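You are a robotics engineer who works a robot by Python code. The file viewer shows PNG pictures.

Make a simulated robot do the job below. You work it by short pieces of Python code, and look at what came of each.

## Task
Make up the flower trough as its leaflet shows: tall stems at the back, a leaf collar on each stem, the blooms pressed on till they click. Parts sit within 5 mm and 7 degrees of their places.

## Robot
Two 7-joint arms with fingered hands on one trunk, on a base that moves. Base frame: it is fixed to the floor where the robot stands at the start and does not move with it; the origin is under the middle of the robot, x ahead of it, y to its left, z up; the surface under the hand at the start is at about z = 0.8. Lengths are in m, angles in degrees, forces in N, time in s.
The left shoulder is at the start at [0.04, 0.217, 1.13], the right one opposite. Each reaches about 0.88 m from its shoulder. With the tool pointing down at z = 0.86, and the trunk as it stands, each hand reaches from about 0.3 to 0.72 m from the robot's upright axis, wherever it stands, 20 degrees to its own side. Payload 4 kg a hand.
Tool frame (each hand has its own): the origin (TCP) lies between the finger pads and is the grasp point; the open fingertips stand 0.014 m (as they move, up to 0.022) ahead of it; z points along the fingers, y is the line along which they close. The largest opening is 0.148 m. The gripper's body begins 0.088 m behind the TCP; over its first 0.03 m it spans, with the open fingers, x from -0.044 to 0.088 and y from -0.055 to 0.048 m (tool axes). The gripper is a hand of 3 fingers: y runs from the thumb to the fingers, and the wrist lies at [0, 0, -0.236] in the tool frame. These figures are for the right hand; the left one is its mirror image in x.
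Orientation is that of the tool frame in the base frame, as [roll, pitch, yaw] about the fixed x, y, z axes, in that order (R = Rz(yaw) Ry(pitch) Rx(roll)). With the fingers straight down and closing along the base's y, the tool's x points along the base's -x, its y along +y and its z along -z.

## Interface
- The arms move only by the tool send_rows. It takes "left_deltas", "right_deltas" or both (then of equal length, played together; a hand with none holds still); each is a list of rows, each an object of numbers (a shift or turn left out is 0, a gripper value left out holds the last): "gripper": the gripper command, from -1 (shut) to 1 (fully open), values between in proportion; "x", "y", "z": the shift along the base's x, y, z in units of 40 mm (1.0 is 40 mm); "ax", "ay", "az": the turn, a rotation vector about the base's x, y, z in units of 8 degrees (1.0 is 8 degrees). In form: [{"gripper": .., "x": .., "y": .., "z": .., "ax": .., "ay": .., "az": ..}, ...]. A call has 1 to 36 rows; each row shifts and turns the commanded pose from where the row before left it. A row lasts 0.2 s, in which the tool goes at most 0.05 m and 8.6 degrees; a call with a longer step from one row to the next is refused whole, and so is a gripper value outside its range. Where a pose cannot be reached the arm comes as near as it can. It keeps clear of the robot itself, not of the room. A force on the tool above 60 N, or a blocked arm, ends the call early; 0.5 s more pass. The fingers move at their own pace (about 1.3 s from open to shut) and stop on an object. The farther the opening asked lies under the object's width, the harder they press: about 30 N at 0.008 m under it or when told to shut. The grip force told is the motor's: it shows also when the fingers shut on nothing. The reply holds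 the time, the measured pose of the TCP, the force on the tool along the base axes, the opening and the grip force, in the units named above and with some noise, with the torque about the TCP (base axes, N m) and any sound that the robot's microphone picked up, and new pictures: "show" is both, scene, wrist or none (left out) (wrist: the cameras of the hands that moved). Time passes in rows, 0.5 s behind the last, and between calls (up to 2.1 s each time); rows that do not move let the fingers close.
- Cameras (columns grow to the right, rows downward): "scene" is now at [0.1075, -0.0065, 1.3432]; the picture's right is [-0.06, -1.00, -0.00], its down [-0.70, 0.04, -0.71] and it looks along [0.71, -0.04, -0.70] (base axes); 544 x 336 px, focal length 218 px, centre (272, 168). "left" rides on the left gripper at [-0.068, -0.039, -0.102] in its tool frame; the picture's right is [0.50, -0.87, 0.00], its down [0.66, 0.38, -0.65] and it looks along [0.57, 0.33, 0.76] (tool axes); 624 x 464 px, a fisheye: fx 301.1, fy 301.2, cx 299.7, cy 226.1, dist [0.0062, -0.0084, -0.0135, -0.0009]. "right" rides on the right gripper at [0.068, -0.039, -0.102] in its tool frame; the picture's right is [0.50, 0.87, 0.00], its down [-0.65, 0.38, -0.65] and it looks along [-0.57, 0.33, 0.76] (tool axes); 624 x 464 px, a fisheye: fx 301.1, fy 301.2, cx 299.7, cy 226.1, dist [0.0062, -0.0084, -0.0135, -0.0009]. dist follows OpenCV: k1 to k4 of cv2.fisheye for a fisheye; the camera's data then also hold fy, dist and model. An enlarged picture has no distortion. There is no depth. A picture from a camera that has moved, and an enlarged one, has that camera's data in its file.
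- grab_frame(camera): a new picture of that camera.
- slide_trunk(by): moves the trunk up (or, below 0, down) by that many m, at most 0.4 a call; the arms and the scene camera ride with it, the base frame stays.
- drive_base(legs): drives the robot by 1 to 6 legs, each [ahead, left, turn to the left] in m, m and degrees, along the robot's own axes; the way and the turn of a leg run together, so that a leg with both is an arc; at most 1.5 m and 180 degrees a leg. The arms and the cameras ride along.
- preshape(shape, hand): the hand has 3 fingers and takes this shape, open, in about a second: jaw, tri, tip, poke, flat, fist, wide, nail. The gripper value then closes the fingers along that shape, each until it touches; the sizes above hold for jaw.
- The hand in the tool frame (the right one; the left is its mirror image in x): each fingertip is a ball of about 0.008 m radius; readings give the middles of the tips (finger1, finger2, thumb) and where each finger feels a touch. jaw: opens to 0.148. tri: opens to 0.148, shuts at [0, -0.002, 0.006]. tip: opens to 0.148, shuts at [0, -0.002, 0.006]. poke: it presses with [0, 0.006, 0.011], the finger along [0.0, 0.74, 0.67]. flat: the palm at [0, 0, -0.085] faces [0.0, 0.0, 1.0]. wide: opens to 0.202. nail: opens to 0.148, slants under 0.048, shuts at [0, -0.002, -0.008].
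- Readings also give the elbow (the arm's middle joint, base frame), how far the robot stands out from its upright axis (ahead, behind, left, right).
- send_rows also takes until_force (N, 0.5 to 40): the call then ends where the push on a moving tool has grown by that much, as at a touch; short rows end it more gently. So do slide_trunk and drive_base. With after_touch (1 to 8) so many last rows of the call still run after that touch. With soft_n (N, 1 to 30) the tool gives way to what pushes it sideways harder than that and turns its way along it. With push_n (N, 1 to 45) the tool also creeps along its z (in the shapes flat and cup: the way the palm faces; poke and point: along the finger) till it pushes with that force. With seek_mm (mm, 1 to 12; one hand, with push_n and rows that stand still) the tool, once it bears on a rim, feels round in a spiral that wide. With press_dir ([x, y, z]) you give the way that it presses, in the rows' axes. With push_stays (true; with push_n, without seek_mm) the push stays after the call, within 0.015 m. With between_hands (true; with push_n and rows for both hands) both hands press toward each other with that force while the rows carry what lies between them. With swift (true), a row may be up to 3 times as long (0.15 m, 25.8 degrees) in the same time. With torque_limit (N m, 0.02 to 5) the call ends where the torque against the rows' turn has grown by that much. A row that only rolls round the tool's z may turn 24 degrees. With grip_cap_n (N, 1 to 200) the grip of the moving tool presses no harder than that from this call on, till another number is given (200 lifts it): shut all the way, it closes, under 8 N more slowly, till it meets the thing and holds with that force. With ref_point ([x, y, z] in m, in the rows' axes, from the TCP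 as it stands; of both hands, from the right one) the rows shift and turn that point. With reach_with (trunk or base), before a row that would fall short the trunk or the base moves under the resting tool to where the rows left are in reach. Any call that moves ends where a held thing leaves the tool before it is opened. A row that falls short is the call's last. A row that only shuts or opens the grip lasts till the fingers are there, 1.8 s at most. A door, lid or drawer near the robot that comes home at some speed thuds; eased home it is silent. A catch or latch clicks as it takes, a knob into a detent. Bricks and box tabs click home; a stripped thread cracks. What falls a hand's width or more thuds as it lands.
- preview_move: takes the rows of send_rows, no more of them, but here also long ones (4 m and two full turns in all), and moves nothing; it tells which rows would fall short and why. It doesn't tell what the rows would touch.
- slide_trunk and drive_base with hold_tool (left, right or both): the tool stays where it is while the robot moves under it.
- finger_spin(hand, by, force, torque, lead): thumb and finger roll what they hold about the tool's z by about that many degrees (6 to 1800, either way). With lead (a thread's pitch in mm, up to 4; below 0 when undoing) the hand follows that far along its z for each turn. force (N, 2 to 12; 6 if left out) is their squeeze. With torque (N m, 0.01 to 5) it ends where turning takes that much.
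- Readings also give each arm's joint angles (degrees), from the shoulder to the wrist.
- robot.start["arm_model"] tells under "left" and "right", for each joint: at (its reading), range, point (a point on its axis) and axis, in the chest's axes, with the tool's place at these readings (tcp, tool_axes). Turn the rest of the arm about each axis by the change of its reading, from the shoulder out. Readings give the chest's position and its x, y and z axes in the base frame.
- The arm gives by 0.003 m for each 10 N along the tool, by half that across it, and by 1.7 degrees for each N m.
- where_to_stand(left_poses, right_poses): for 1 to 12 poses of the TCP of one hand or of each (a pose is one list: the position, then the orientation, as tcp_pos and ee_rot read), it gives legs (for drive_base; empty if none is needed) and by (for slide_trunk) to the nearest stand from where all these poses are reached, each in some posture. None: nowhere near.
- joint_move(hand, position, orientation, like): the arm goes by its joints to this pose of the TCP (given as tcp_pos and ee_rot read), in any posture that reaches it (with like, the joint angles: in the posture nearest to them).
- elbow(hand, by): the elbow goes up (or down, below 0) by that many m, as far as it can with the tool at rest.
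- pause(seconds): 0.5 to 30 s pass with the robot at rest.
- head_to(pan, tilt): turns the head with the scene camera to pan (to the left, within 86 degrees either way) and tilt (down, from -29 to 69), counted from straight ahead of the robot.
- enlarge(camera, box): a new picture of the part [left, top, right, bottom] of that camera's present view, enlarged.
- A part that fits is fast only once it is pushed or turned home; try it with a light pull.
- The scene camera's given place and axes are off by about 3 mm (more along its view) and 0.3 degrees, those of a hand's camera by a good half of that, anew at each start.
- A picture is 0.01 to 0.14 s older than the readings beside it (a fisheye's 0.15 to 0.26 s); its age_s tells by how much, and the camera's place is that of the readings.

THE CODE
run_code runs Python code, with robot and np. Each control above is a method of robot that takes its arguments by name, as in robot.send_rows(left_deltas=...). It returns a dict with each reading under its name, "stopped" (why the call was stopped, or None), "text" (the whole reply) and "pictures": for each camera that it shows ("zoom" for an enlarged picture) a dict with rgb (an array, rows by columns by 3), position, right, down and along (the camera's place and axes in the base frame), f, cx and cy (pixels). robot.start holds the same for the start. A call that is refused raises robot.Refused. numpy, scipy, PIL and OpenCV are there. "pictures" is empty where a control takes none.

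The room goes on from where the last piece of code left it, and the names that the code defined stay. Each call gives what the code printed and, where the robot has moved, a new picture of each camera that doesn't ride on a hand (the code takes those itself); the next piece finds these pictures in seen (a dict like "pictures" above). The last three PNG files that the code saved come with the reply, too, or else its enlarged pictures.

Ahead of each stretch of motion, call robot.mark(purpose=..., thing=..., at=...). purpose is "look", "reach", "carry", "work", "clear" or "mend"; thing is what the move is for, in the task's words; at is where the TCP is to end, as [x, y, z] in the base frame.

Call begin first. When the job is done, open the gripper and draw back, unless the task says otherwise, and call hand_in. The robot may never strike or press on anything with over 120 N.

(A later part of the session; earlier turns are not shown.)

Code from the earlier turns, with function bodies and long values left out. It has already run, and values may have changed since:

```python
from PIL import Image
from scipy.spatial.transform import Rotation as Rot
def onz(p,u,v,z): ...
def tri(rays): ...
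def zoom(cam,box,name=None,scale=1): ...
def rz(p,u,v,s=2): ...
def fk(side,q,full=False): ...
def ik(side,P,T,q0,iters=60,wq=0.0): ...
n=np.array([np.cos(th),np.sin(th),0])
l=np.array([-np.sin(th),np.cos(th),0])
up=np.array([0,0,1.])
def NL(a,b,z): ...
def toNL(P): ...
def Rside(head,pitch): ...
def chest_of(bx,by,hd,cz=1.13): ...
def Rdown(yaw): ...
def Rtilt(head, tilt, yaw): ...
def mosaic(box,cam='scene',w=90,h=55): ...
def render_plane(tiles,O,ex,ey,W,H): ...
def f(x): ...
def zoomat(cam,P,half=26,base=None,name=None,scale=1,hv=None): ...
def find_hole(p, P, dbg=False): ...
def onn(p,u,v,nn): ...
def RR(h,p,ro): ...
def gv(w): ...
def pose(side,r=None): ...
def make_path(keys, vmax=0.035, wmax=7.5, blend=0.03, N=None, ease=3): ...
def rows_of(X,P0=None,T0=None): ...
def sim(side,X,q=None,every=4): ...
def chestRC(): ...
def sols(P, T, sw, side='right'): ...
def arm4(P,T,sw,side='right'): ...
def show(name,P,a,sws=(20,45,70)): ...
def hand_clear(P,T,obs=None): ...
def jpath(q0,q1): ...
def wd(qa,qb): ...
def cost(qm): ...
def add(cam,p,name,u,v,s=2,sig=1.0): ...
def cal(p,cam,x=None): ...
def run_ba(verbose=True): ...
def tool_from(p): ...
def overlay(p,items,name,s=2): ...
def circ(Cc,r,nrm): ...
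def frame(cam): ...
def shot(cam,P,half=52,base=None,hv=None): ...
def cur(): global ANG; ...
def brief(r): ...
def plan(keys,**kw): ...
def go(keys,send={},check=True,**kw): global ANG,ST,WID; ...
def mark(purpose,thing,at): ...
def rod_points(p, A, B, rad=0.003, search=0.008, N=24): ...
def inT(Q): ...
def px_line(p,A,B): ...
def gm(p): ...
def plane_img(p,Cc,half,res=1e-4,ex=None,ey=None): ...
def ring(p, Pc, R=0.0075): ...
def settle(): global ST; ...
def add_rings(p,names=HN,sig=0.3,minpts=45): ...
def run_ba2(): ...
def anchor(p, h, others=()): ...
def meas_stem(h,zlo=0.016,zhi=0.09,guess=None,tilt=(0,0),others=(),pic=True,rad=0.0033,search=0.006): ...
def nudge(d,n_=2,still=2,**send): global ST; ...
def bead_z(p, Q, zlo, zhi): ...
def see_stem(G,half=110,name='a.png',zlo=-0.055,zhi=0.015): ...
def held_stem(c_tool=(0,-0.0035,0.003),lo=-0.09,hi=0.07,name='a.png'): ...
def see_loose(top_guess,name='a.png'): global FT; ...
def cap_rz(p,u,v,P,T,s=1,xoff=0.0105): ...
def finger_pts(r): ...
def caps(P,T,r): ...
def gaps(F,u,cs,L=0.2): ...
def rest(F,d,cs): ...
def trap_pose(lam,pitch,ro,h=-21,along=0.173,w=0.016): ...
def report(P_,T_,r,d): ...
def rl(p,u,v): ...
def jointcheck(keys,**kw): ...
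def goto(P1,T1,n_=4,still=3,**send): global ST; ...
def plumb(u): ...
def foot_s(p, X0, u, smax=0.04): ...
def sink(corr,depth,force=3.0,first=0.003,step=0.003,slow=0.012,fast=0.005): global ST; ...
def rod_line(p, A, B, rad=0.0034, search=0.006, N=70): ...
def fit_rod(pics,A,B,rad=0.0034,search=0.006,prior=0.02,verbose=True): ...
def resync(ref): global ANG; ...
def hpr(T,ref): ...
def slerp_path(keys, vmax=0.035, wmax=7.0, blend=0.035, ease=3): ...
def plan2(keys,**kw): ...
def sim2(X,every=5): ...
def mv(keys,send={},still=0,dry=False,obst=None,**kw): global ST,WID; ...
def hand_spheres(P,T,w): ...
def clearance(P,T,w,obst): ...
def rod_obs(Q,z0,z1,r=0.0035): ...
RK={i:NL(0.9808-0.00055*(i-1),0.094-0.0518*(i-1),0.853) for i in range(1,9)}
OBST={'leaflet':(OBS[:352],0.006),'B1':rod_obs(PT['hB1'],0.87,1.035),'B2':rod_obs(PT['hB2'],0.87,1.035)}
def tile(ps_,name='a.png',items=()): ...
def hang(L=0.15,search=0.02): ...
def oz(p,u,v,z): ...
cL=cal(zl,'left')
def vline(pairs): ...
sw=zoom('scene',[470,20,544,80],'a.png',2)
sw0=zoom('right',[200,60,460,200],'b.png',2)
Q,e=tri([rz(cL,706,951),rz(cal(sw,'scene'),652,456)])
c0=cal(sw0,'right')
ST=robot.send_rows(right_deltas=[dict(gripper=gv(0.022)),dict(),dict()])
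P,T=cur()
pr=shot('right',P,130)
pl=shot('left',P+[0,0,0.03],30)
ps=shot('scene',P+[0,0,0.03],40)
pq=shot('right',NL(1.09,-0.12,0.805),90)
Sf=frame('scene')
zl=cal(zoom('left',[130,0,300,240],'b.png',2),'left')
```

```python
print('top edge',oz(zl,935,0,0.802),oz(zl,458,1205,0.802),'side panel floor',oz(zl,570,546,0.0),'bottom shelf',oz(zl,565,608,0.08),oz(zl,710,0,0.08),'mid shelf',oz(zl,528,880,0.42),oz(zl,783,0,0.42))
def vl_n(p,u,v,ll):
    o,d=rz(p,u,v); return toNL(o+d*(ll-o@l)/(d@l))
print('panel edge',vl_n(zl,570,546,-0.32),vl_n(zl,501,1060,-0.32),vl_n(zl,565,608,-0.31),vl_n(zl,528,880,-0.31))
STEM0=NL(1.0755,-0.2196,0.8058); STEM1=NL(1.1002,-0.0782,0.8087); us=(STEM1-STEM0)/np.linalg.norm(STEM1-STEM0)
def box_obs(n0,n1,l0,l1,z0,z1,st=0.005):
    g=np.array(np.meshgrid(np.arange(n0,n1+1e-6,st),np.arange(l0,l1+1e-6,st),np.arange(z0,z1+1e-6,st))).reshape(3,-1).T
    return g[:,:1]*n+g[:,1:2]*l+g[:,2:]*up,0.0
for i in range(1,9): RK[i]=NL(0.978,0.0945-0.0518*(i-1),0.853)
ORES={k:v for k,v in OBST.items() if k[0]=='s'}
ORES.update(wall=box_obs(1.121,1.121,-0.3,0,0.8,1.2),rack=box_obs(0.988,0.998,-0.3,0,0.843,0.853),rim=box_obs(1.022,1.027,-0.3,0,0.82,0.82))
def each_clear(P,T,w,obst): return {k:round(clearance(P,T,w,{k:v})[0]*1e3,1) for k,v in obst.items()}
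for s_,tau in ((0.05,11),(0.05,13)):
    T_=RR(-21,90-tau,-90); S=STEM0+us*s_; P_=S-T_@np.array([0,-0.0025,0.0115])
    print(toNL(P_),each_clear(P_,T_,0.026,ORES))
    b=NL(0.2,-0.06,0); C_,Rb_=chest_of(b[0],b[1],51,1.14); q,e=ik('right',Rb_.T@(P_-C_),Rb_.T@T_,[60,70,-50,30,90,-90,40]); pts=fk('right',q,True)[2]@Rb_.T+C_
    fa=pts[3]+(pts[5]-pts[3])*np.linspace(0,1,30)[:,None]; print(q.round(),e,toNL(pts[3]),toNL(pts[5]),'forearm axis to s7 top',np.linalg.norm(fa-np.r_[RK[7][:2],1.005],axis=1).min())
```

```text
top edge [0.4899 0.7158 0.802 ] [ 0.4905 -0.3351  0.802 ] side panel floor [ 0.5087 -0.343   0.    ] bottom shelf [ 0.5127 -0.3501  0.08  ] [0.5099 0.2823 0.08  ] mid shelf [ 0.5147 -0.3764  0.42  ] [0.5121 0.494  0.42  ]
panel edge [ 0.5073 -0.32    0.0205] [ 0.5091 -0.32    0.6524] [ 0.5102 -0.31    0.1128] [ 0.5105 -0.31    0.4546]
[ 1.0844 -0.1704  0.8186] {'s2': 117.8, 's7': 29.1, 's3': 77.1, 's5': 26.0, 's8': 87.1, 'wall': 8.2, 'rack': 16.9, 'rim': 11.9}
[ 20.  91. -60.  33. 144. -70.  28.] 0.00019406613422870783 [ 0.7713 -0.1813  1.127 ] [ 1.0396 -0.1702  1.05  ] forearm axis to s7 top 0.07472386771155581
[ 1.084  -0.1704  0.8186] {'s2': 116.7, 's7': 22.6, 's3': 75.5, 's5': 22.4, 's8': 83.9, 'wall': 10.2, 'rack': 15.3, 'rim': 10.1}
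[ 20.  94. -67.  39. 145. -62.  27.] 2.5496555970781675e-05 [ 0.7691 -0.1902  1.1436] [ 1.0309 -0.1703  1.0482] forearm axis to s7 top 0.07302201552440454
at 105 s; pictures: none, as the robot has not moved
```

```python
def leg_to(bn,bl,hd):
    x,y,h=ST['robot x, y, heading']; b=NL(bn,bl,0)-np.array([x,y,0]); a=np.radians(hd-h)
    d=Rot.from_euler('z',-(h+(hd-h)/2),degrees=True).apply(b)*((a/2)/np.sin(a/2) if abs(a)>1e-4 else 1)
    return [float(d[0]),float(d[1]),float(hd-h)]
mark('mend','tall stem',P)
ST=robot.drive_base(legs=[leg_to(0.204,-0.05,50)],hold_tool='right'); brief(ST); print(ST['robot x, y, heading'],toNL(np.r_[ST['robot x, y, heading'][:2],0]))
ST=robot.slide_trunk(by=-0.075,hold_tool='right'); brief(ST); print(ST['chest position'],ST['left_tcp_pos'])
P,T=cur(); print(toNL(P))
```

```text
t 111.5 stop None F [-0.2, -0.5, -0.8] M [-0.02, -0.03, 0.02] w 0.0215 grip 0.0 q [ 65 118 -72  89 122 -98  43] el [ 0.69 -0.32  1.3 ]
    right_fingertips: [[0.0164, 0.0104, -0.0077], [-0.0167, 0.0094, -0.0079], [0.0002, -0.0197, -0.009]]
[0.1727, -0.1216, 50.0] [ 0.2048 -0.0516  0.    ]
t 113.4 stop None F [-0.4, 1.2, -0.3] M [0.01, 0.01, 0.02] w 0.0215 grip 0.1 q [  57  120  -57   84  132 -109   46] el [ 0.69 -0.31  1.26]
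    right_fingertips: [[0.0164, 0.0104, -0.0077], [-0.0167, 0.0094, -0.0079], [0.0002, -0.0197, -0.009]]
[0.1744, -0.1187, 1.1565] [0.3802, 0.4573, 0.9361]
[ 0.9617 -0.1591  1.0558]
at 113 s; pictures: scene
```

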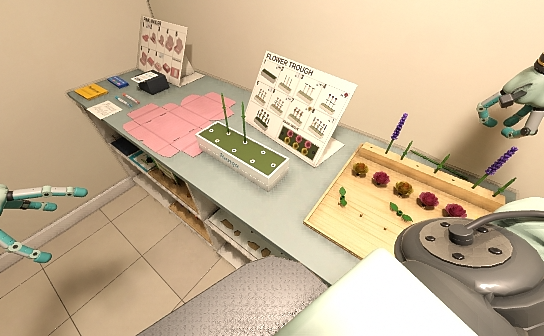

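```python
ST=robot.preshape(shape='jaw',hand='right'); WID=0.148
T_=RR(-21,79,-90); S=STEM0+us*0.05; PG=S-T_@np.array([0,-0.0025,0.0115]); PH=PG+[0,0,0.03]-0.002*n
keys=[(NL(1.02,-0.15,1.055),(-21,76,-100),0.026),(NL(1.065,-0.155,0.97),(-21,76,-90),0.026),(NL(1.078,-0.165,0.89),(-21,78,-90)),(PH,T_)]
X=mv(keys,dry=True,obst=ORES,vmax=0.014,wmax=5,blend=0.03)
print([ (round(x[2],3)) for x in X])
```

```text
least clearance 10.2 mm ('wall', [-44.0, 25.0, -42.0]) row 22 of 22
22 every row is in reach
right fingertips at the last pose, as now bent (base frame): [[1.014, -0.498, 0.85], [0.964, -0.628, 0.85], [0.877, -0.52, 0.826]]
0 [ 0.962 -0.159  1.056] [  57.  119.  -57.   84.  131. -109.   46.] 0.0001 el [ 0.7  -0.31  1.26] wr [ 0.92 -0.15  1.29]
5 [ 1.015 -0.151  1.051] [  55.  114.  -55.   72.  126. -104.   55.] 0.0 el [ 0.72 -0.28  1.24] wr [ 0.96 -0.15  1.28]
10 [ 1.052 -0.154  0.995] [ 58. 107. -63.  63. 121. -94.  54.] 0.0 el [ 0.74 -0.26  1.21] wr [ 1.   -0.15  1.22]
15 [ 1.072 -0.16   0.93 ] [ 60. 102. -74.  53. 122. -84.  48.] 0.0 el [ 0.75 -0.24  1.19] wr [ 1.02 -0.16  1.16]
20 [ 1.081 -0.169  0.862] [ 59.  95. -88.  42. 132. -74.  35.] 0.0001 el [ 0.77 -0.21  1.16] wr [ 1.03 -0.17  1.09]
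22 [ 1.082 -0.17   0.849] [ 58.  94. -91.  38. 135. -72.  32.] 0.0 el [ 0.77 -0.2   1.15] wr [ 1.04 -0.17  1.08]
[np.float64(0.148), np.float64(0.139), np.float64(0.12), np.float64(0.093), np.float64(0.065), np.float64(0.042), np.float64(0.029), np.float64(0.026), np.float64(0.026), np.float64(0.026), np.float64(0.026), np.float64(0.026), np.float64(0.026), np.float64(0.026), np.float64(0.026), np.float64(0.026), np.float64(0.026), np.float64(0.026), np.float64(0.026), np.float64(0.026), np.float64(0.026), np.float64(0.026), np.float64(0.026)]
at 114 s; pictures: scene
```

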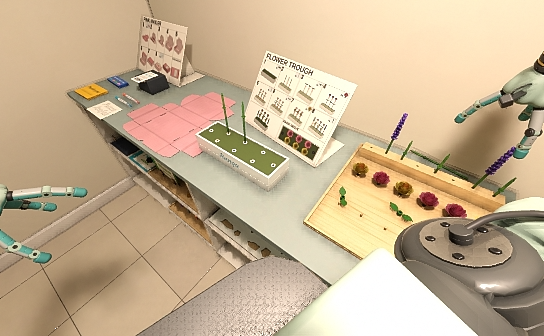

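```python
mark('mend','tall stem',PG)
mv(keys,obst=ORES,vmax=0.014,wmax=5,blend=0.03,still=3)
P,T=cur(); pr=shot('right',S,110); overlay(pr,[([STEM0,STEM0+us*0.2],(255,0,0))],'a.png')
A,B,r_,sc,w_=rod_line(pr,STEM0+us*0.005,STEM0+us*0.11,search=0.01); print(r_,sc,w_)
def on_plane(p,Q,z):
    d=Q-p['position']; return p['position']+d*(z-p['position'][2])/d[2]
A=on_plane(pr,A,0.8059);B=on_plane(pr,B,0.808); print(toNL(A),toNL(B),toNL(STEM0+us*0.005),toNL(STEM0+us*0.11))
```

```text
least clearance 10.2 mm ('wall', [-44.0, 25.0, -42.0]) row 22 of 22
rows 25 at [ 1.0831 -0.1735  0.8494] err mm [ 0.8 -3.1  0.8]
t 120.3 stop None F [-0.6, 0.2, -0.4] M [0.02, -0.01, 0.03] w 0.0264 grip 0.1 q [ 57  95 -90  40 135 -72  33] el [ 0.76 -0.2   1.15]
    right_mean force: [0.0, -0.05, -0.04]
    right_fingertips: [[0.0184, 0.0113, 0.0059], [-0.0175, 0.0113, 0.0062], [0.0, -0.0198, 0.0062]]
0.003500000000000001 0.9863863299763391 0.7090702947845805
[ 1.0767 -0.2149  0.8059] [ 1.0945 -0.1113  0.808 ] [ 1.0764 -0.2147  0.8059] [ 1.0944 -0.1113  0.808 ]
at 120 s; pictures: scene, a.png
```

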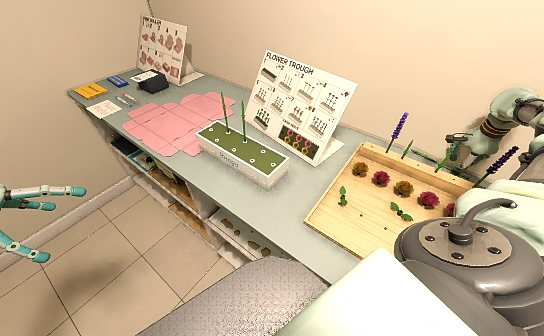

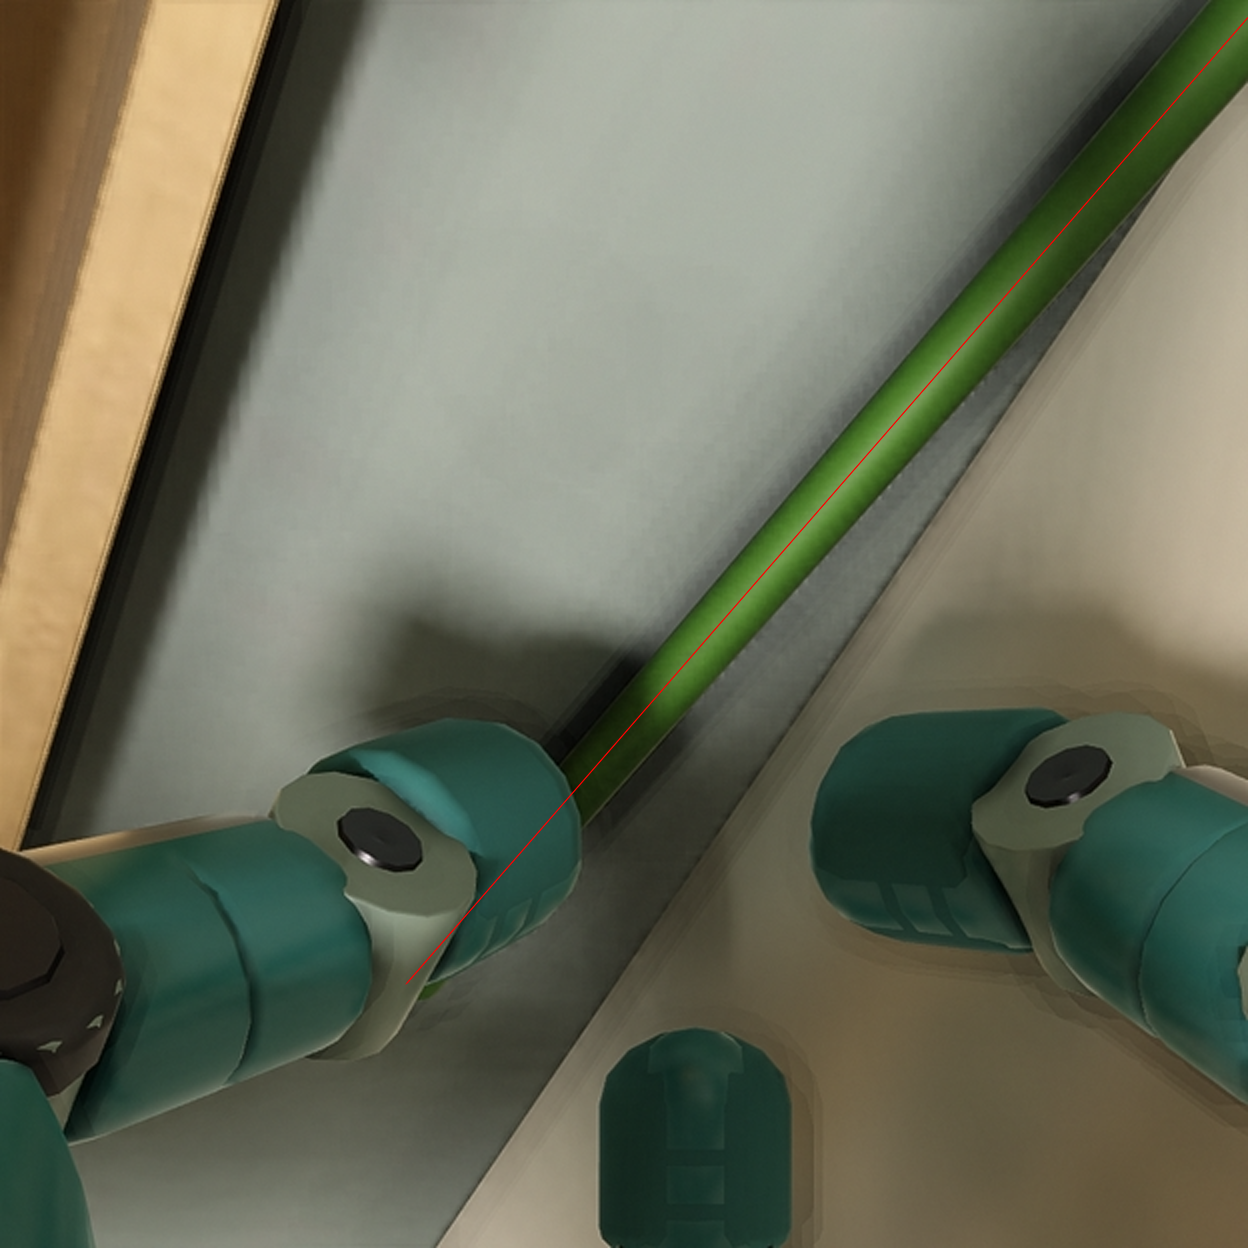

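```python
T_=RR(-22,82,-90); Pn=np.r_[NL(1.0855,-0.171,0)[:2],0.826]
goto(Pn,T_,5,0)
rows=[dict(z=-0.0015/0.04)]*9
ST=robot.send_rows(right_deltas=rows,until_force=2.5); brief(ST); settle(); brief(ST)
P,T=cur(); print(toNL(P)); pr=shot('right',S,80)
A,B,r_,sc,w_=rod_line(pr,STEM0+us*0.005,STEM0+us*0.11,search=0.01); A=on_plane(pr,A,0.8059);B=on_plane(pr,B,0.808); a,b=inT(A),inT(B)
for x in (-0.015,0,0.015): print((a+(b-a)*(x-a[0])/(b[0]-a[0]))*1e3)
overlay(pr,[([STEM0,STEM0+us*0.2],(255,0,0))],'a.png');
```

```text
at [ 1.087  -0.1691  0.8237] err mm [ 2.1  1.3 -2.3] deg [-0.2  -0.25 -0.04]
t 121.6 stop None F [-0.2, 1.0, 0.1] M [-0.02, -0.04, -0.01] w 0.0264 grip 0.1 q [ 54  87 -92  25 146 -76  27] el [ 0.78 -0.17  1.13]
    right_fingertips: [[0.0184, 0.0113, 0.0059], [-0.0175, 0.0113, 0.0062], [0.0, -0.0198, 0.0062]]
t 123.5 stop stopped in row 7 (right hand): the force on the tool changed by as much as was asked; the commanded pose now lies on the row's line, as far along as the tool got F [-2.7, 0.4, 0.6] M [-0.04, -0.09, 0.0] w 0.0262 grip 0.1 q [ 52  86 -92  23 148 -76  25] el [ 0.78 -0.16  1.12]
    right_fingertips: [[0.0184, 0.0113, 0.0059], [-0.0175, 0.0113, 0.0062], [0.0, -0.0198, 0.0062]]
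    right_touch: [-, -, [0.0017, -0.0215, 0.0155]]
    stopped in row 7 (right hand): the force on the tool changed by as much as was asked; the commanded pose now lies on the row's line, as far along as the tool got
t 124.0 stop None F [-0.9, 1.3, 1.5] M [-0.02, -0.07, 0.01] w 0.0254 grip 0.0 q [ 52  86 -92  23 148 -76  25] el [ 0.78 -0.16  1.12]
    right_mean force: [-0.67, 0.74, 1.08]
    right_fingertips: [[0.0184, 0.0113, 0.0059], [-0.0175, 0.0113, 0.0062], [0.0, -0.0198, 0.0062]]
    right_touch: [-, -, [0.0013, -0.0217, 0.0153]]
[ 1.0869 -0.1689  0.8188]
[-15.      -7.0291  11.4247]
[ 0.     -4.7605 11.423 ]
[15.     -2.4918 11.4213]
at 124 s; pictures: scene, a.png
```

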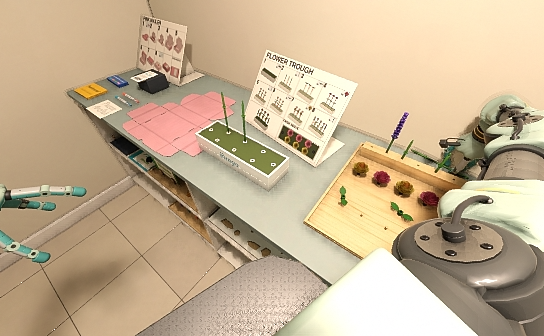

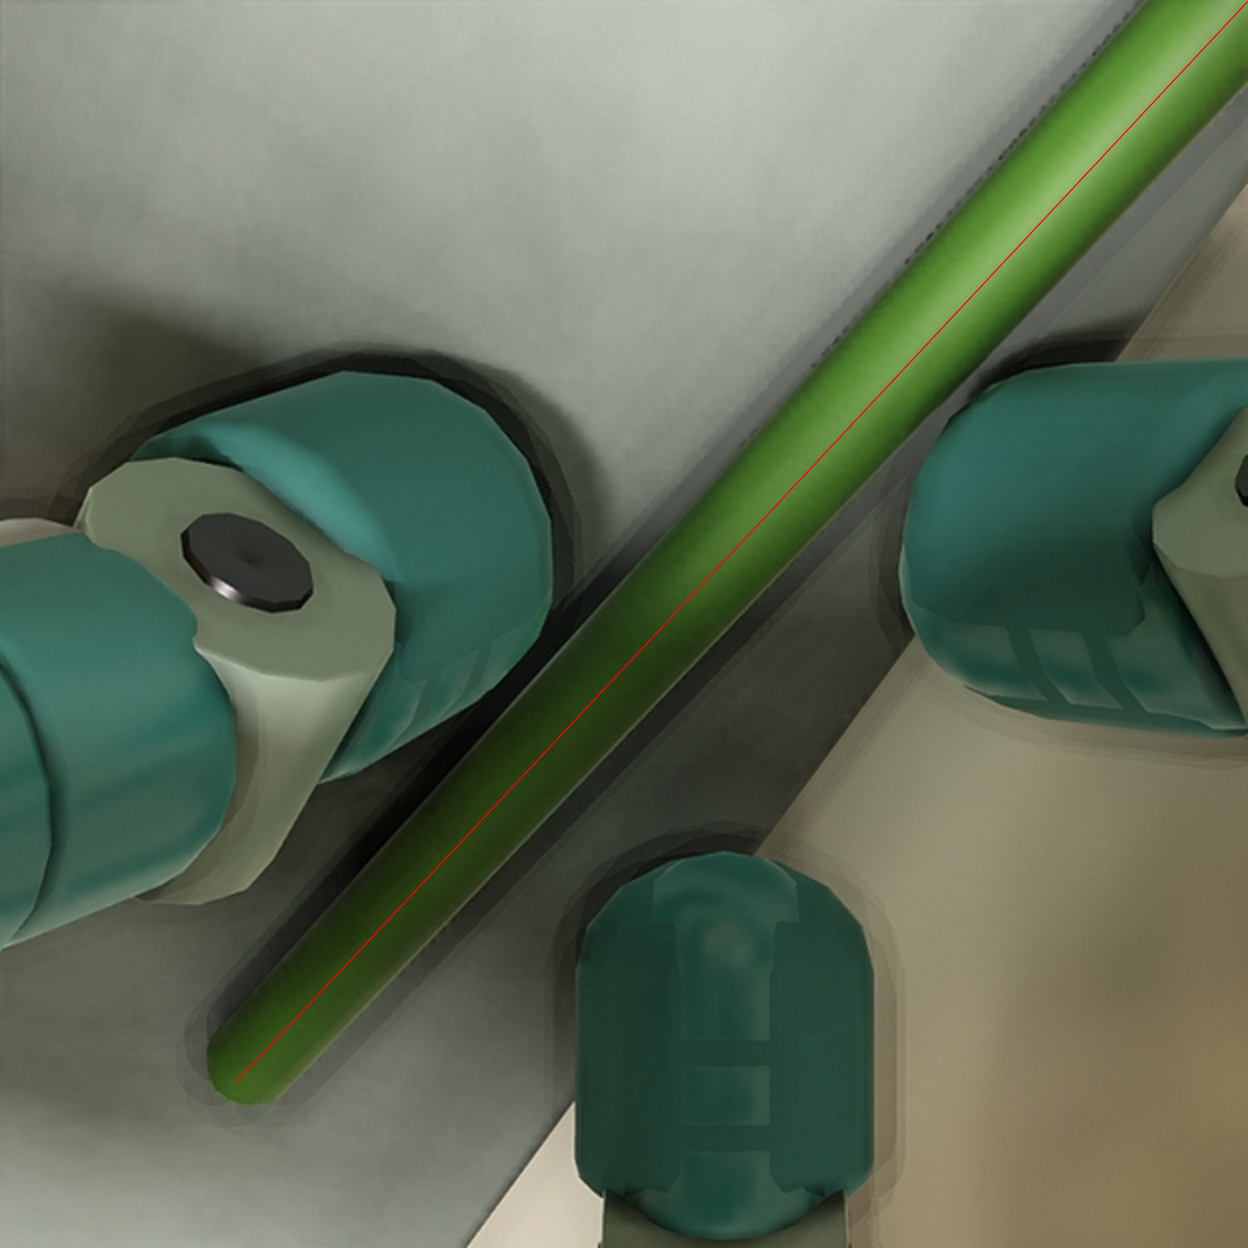

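```python
import inspect
P,T=cur()
print(toNL(P),T.round(3))
pr=frame('right'); ps=frame('scene')
S0=STEM0; S1=STEM1
overlay(pr,[([S0,S0+us*0.2],(255,0,0))],'a.png',2)
z=shot('right',P,110)
Image.fromarray(np.asarray(z['rgb']).astype(np.uint8)).save('b.png')
z2=shot('scene',P,60)
Image.fromarray(np.asarray(z2['rgb']).astype(np.uint8)).save('c.png')
```

```text
[ 1.0869 -0.1689  0.8188] [[ 0.376  0.917  0.135]
 [ 0.927 -0.371 -0.057]
 [-0.002  0.147 -0.989]]
at 124 s; pictures: a.png, b.png, c.png
```

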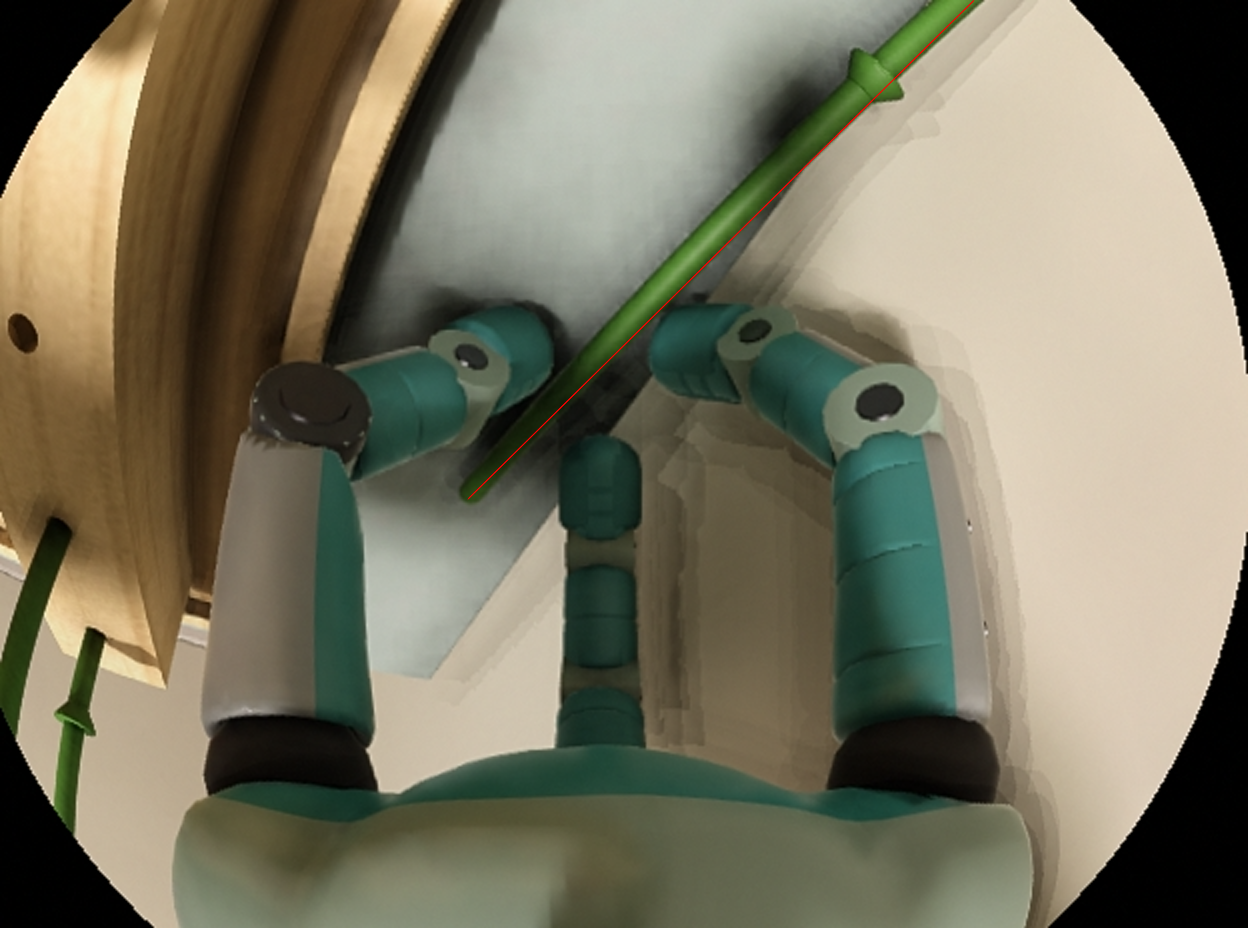

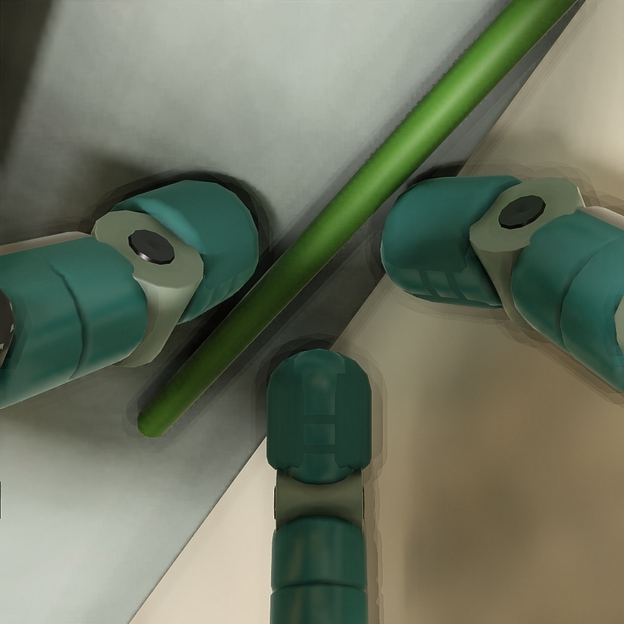

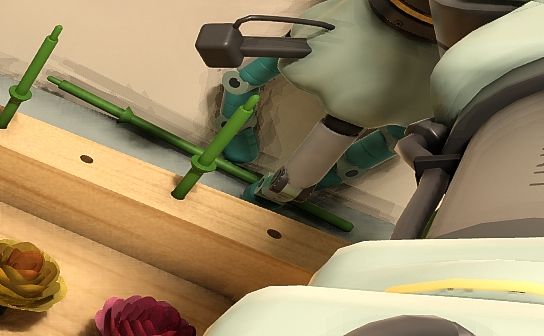

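```python
mark('mend','fallen tall stem: pinch it on the table',P-n*0.002)
d=-n*0.002/0.04
ST=robot.send_rows(right_deltas=[dict(x=float(d[0]),y=float(d[1])),dict(),dict(gripper=-1),dict(),dict()],push_n=3,grip_cap_n=5)
WID=0.0
brief(ST); print(ST['right_fingertips'],ST['right_touch'])
P,T=cur(); print(toNL(P))
pr=frame('right')
overlay(pr,[([S0,S0+us*0.2],(255,0,0))],'a.png',2)
z=shot('right',P,110)
Image.fromarray(np.asarray(z['rgb']).astype(np.uint8)).save('b.png')
z2=shot('scene',P,60)
Image.fromarray(np.asarray(z2['rgb']).astype(np.uint8)).save('c.png')
```

```text
t 126.4 stop None F [-0.3, 0.5, 3.2] M [-0.01, -0.03, -0.04] w 0.0034 grip 4.9 q [ 52  87 -93  25 147 -75  26] el [ 0.78 -0.16  1.12]
    right_mean force: [-0.06, 0.18, 2.2]
    right_fingertips: [[0.0059, 0.0051, 0.0064], [-0.0052, 0.0028, 0.0049], [0.0005, -0.0092, 0.0046]]
    right_touch: [-, -, [-0.0012, -0.0057, 0.0091]]
[[0.0059, 0.0051, 0.0064], [-0.0052, 0.0028, 0.0049], [0.0005, -0.0092, 0.0046]] [None, None, [-0.0012, -0.0057, 0.0091]]
[ 1.086  -0.168   0.8177]
at 126 s; pictures: scene, a.png, b.png, c.png
```

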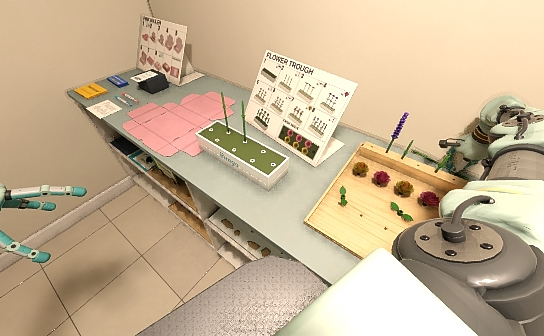

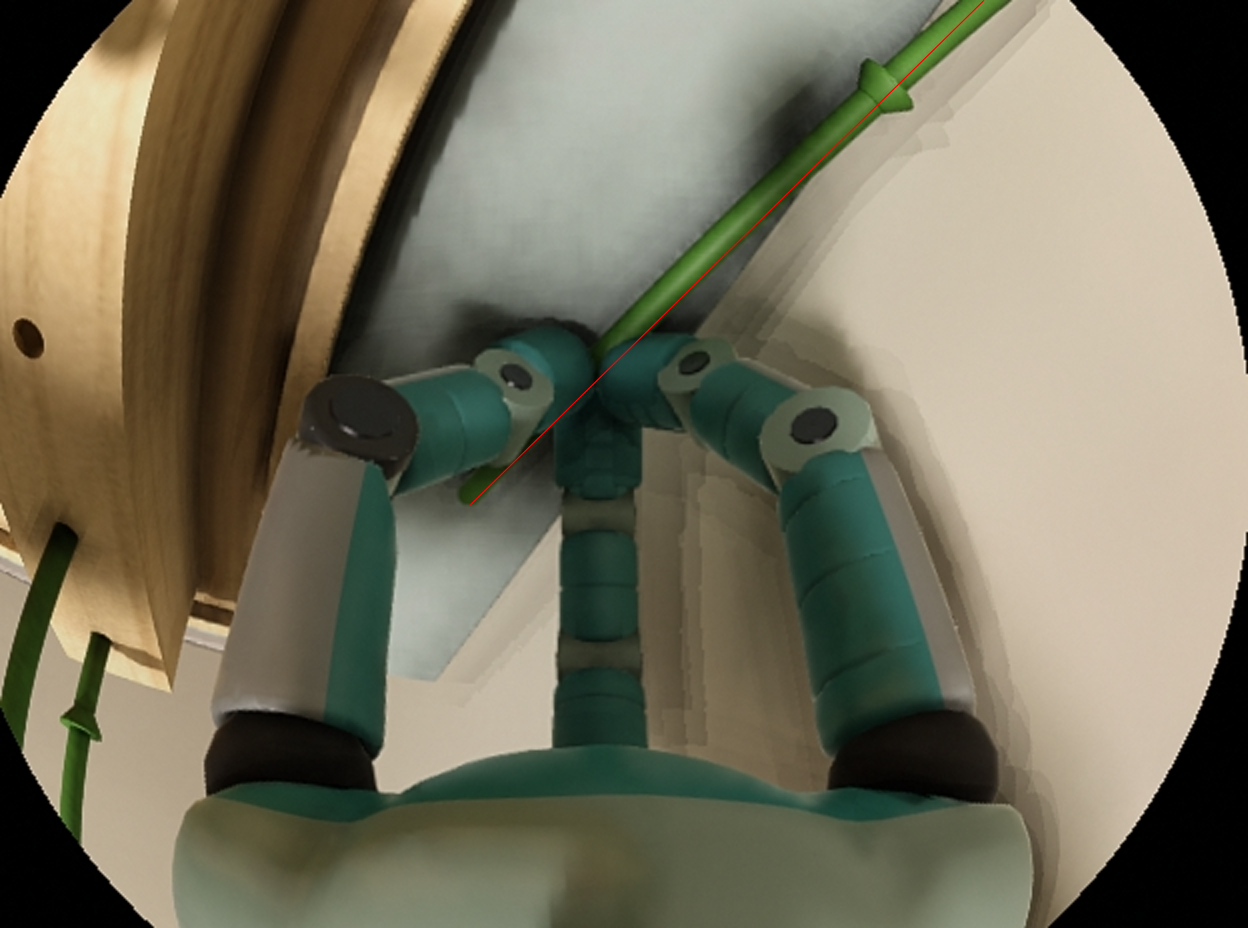

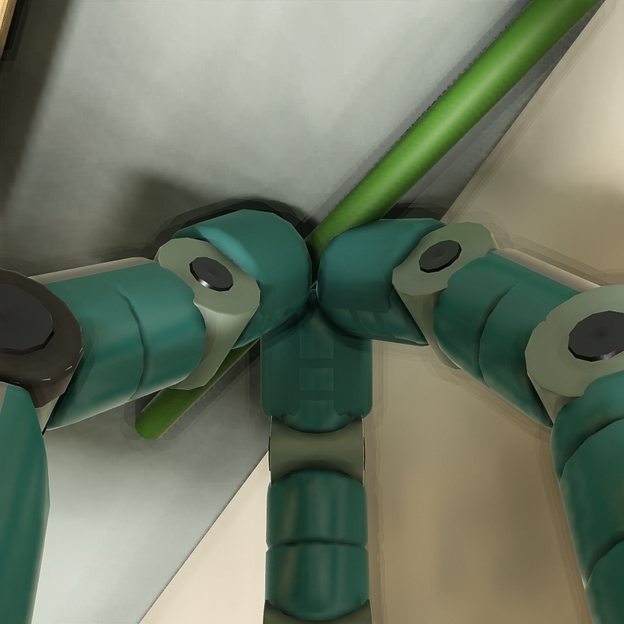

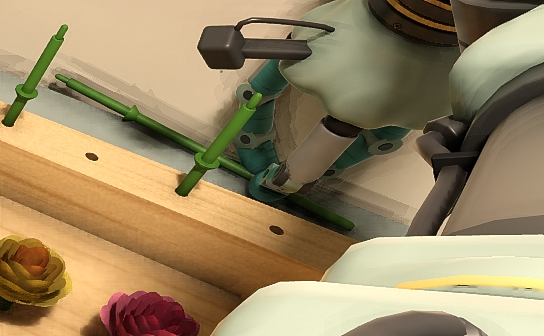

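```python
def lying(F0,u0,s0=0.005,s1=0.135,pic=True,search=0.005):
    P,T=cur(); Rf=frame('right')
    pics=[shot('right',F0+u0*0.05,110,Rf),shot('right',F0+u0*0.11,110,Rf),shot('scene',F0+u0*0.1,60)]
    A,B=fit_rod(pics,F0+u0*s0,F0+u0*s1,search=search)
    u=(B-A)/np.linalg.norm(B-A); a,b=T.T@(A-P),T.T@(B-P); m=a+(b-a)*(-a[0])/(b[0]-a[0])
    print('A',toNL(A),'B',toNL(B),'in tool at x=0',(m*1e3).round(1),'dir',(T.T@u).round(3))
    if pic: tile(pics,items=[([A,B],(255,0,0))])
    return A,B
A,B=lying(STEM0,us)
print(toNL(STEM0+us*0.005),toNL(STEM0+us*0.135))
```

```text
    [('right', 'r3.30', 'sc0.45', 'w0.63', [0.02, -0.0]), ('right', 'r3.40', 'sc0.68', 'w0.61', [-0.02, -0.0]), ('scene', 'r3.40', 'sc0.70', 'w0.86', [-0.0, -0.0])]
A [ 1.0743 -0.2143  0.8056] B [ 1.0991 -0.0867  0.8089] in tool at x=0 [ 0.  -4.2 10.3] dir [ 0.985  0.175 -0.001]
[ 1.0764 -0.2147  0.8059] [ 1.0987 -0.0866  0.8085]
at 126 s; pictures: a.png
```

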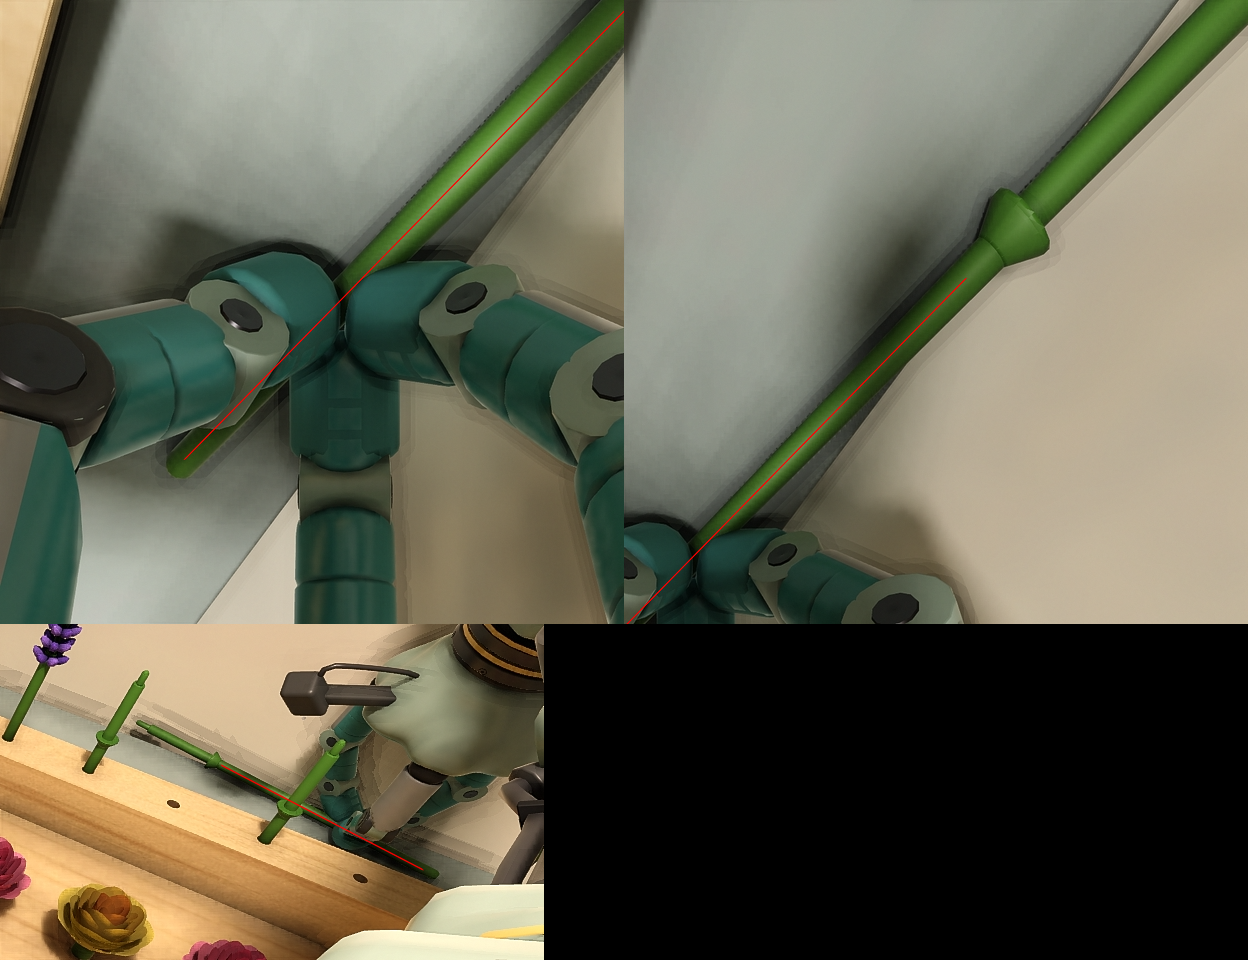

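```python
P,T=cur()
mark('mend','fallen tall stem: draw it away from the edge',P-n*0.015+up*0.0006)
nudge(-n*0.015+up*0.0006,n_=6,still=2)
print(ST['right_fingertips'],ST['right_touch'])
P,T=cur()
u0=(B-A)/np.linalg.norm(B-A); F0=A-u0*0.005
pr=frame('right')
overlay(pr,[([F0+u0*s for s in np.linspace(0,0.2,21)],(255,0,0))],'a.png',2)
z2=shot('scene',P,60)
overlay(z2,[([F0+u0*s for s in np.linspace(0,0.2,21)],(255,0,0))],'c.png',2);
```

```text
moved mm [-14.66   5.59   1.16] z 0.8188
t 128.1 stop None F [0.2, 0.0, 1.4] M [-0.02, -0.04, -0.02] w 0.0033 grip 4.9 q [ 52  93 -92  40 141 -69  32] el [ 0.77 -0.19  1.15]
    right_mean force: [0.15, -0.18, 1.45]
    right_fingertips: [[0.0059, 0.0051, 0.0064], [-0.0052, 0.0028, 0.0049], [0.0005, -0.0092, 0.0046]]
    right_touch: [-, -, [-0.0006, -0.0062, 0.01]]
[[0.0059, 0.0051, 0.0064], [-0.0052, 0.0028, 0.0049], [0.0005, -0.0092, 0.0046]] [None, None, [-0.0006, -0.0062, 0.01]]
at 128 s; pictures: scene, a.png, c.png
```

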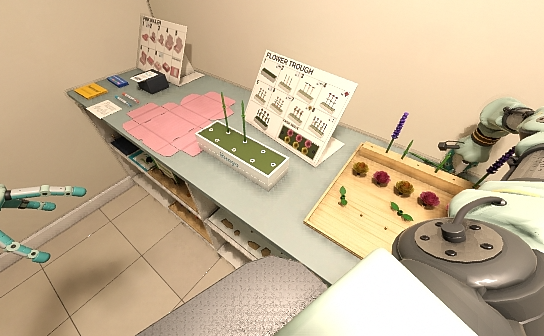

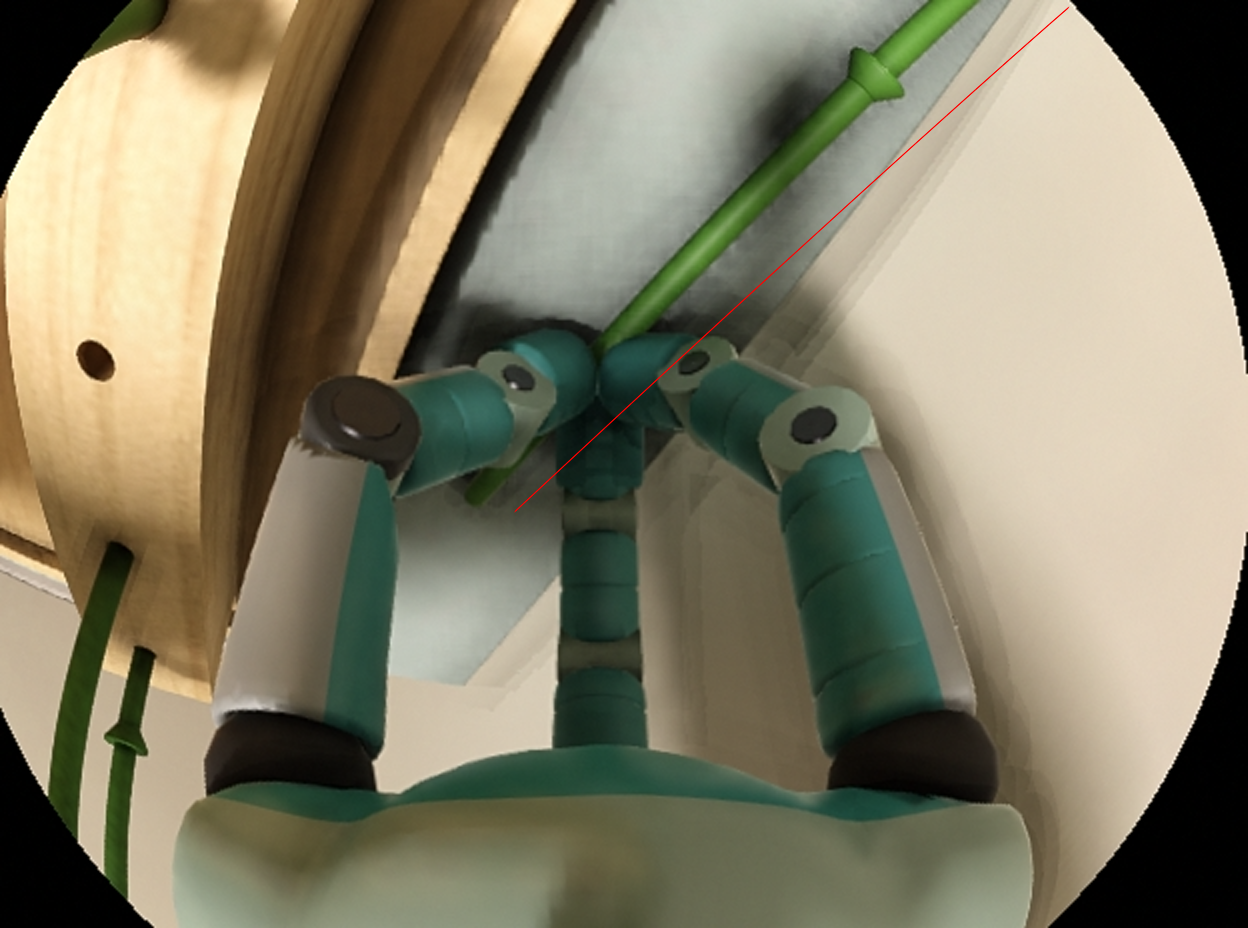

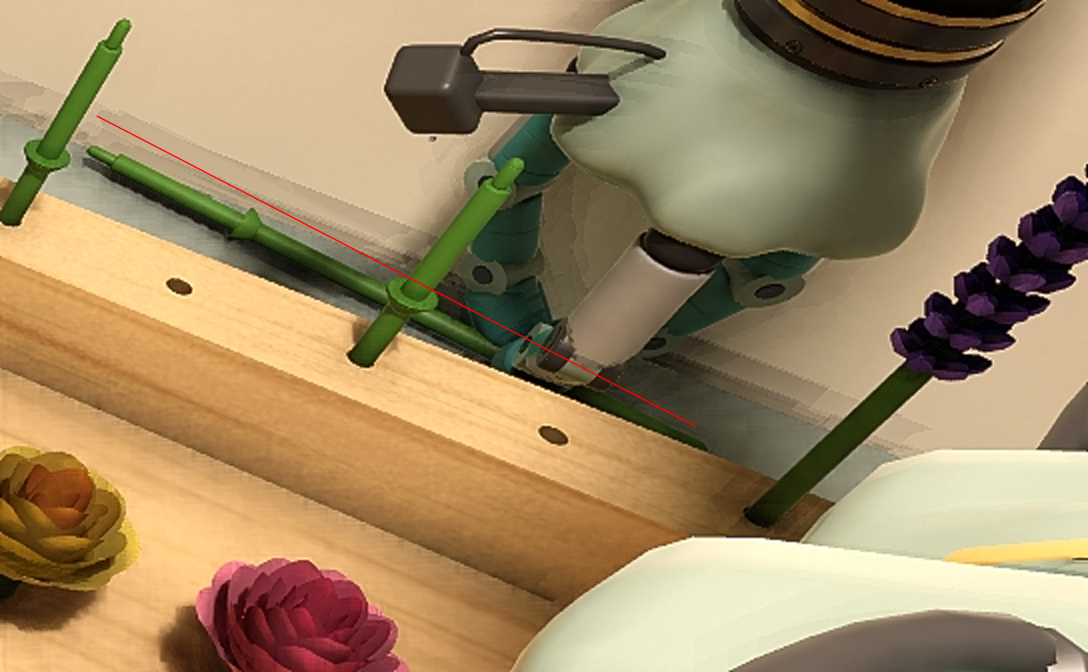

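```python
A,B=lying(F0-n*0.0155,u0,pic=False)
u0=(B-A)/np.linalg.norm(B-A); F0=A-u0*0.005
print('askew',np.degrees(np.arctan2(u0@n,u0@l)))
P,T=cur()
print(list(ORES))
Rz=lambda a:Rot.from_euler('z',a,degrees=True).as_matrix()
for dn in (0,-0.003,-0.006):
    print(dn,each_clear(P+n*dn,Rz(9)@T,0.002,ORES))
for nn in (1.062,1.066,1.070):
  for pit in (90,87,84):
    print(nn,pit,each_clear(NL(nn,-0.095,0.817),RR(-21,pit,-90),0.02,ORES))
```

```text
[('right', 'r3.40', 'sc0.58', 'w0.63', [-0.03, 0.02]), ('right', 'r3.40', 'sc0.69', 'w0.59', [0.03, -0.02]), ('scene', 'r3.00', 'sc0.54', 'w0.78', [-0.0, -0.0])]
A [ 1.0591 -0.2145  0.8091] B [ 1.0807 -0.0862  0.8094] in tool at x=0 [ 0.  -4.7  9. ] dir [0.989 0.146 0.017]
askew 9.552498508513008
['s2', 's7', 's3', 's5', 's8', 'wall', 'rack', 'rim']
0 {'s2': 119.4, 's7': 27.4, 's3': 76.3, 's5': 6.3, 's8': 82.1, 'wall': 18.9, 'rack': 12.9, 'rim': 11.5}
-0.003 {'s2': 119.0, 's7': 25.4, 's3': 75.6, 's5': 3.5, 's8': 80.8, 'wall': 21.9, 'rack': 9.9, 'rim': 9.8}
-0.006 {'s2': 118.6, 's7': 23.5, 's3': 75.0, 's5': 0.8, 's8': 79.0, 'wall': 24.9, 'rack': 6.9, 'rim': 7.8}
1.062 90 {'s2': 47.5, 's7': 95.1, 's3': 21.7, 's5': 24.0, 's8': 152.5, 'wall': 9.0, 'rack': 4.6, 'rim': 1.2}
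1.062 87 {'s2': 44.7, 's7': 88.7, 's3': 16.3, 's5': 22.3, 's8': 149.5, 'wall': 21.4, 'rack': 1.8, 'rim': -0.0}
1.062 84 {'s2': 42.3, 's7': 82.8, 's3': 11.2, 's5': 21.0, 's8': 146.7, 'wall': 27.6, 'rack': -0.5, 'rim': -1.2}
1.066 90 {'s2': 49.7, 's7': 97.3, 's3': 25.5, 's5': 27.6, 's8': 154.3, 'wall': 5.0, 'rack': 8.4, 'rim': 4.5}
1.066 87 {'s2': 46.7, 's7': 90.7, 's3': 20.1, 's5': 25.8, 's8': 151.1, 'wall': 17.4, 'rack': 5.7, 'rim': 3.3}
1.066 84 {'s2': 44.0, 's7': 84.6, 's3': 14.9, 's5': 24.4, 's8': 148.2, 'wall': 23.6, 'rack': 3.5, 'rim': 2.3}
1.07 90 {'s2': 52.0, 's7': 99.6, 's3': 29.4, 's5': 31.2, 's8': 156.1, 'wall': 1.0, 'rack': 12.2, 'rim': 8.0}
1.07 87 {'s2': 48.8, 's7': 92.7, 's3': 23.9, 's5': 29.4, 's8': 152.9, 'wall': 13.4, 'rack': 9.7, 'rim': 7.0}
1.07 84 {'s2': 45.9, 's7': 86.4, 's3': 18.7, 's5': 28.0, 's8': 149.8, 'wall': 19.6, 'rack': 7.5, 'rim': 5.7}
at 128 s; pictures: 490_zoom.png, 491_zoom.png, 493_zoom.png
```

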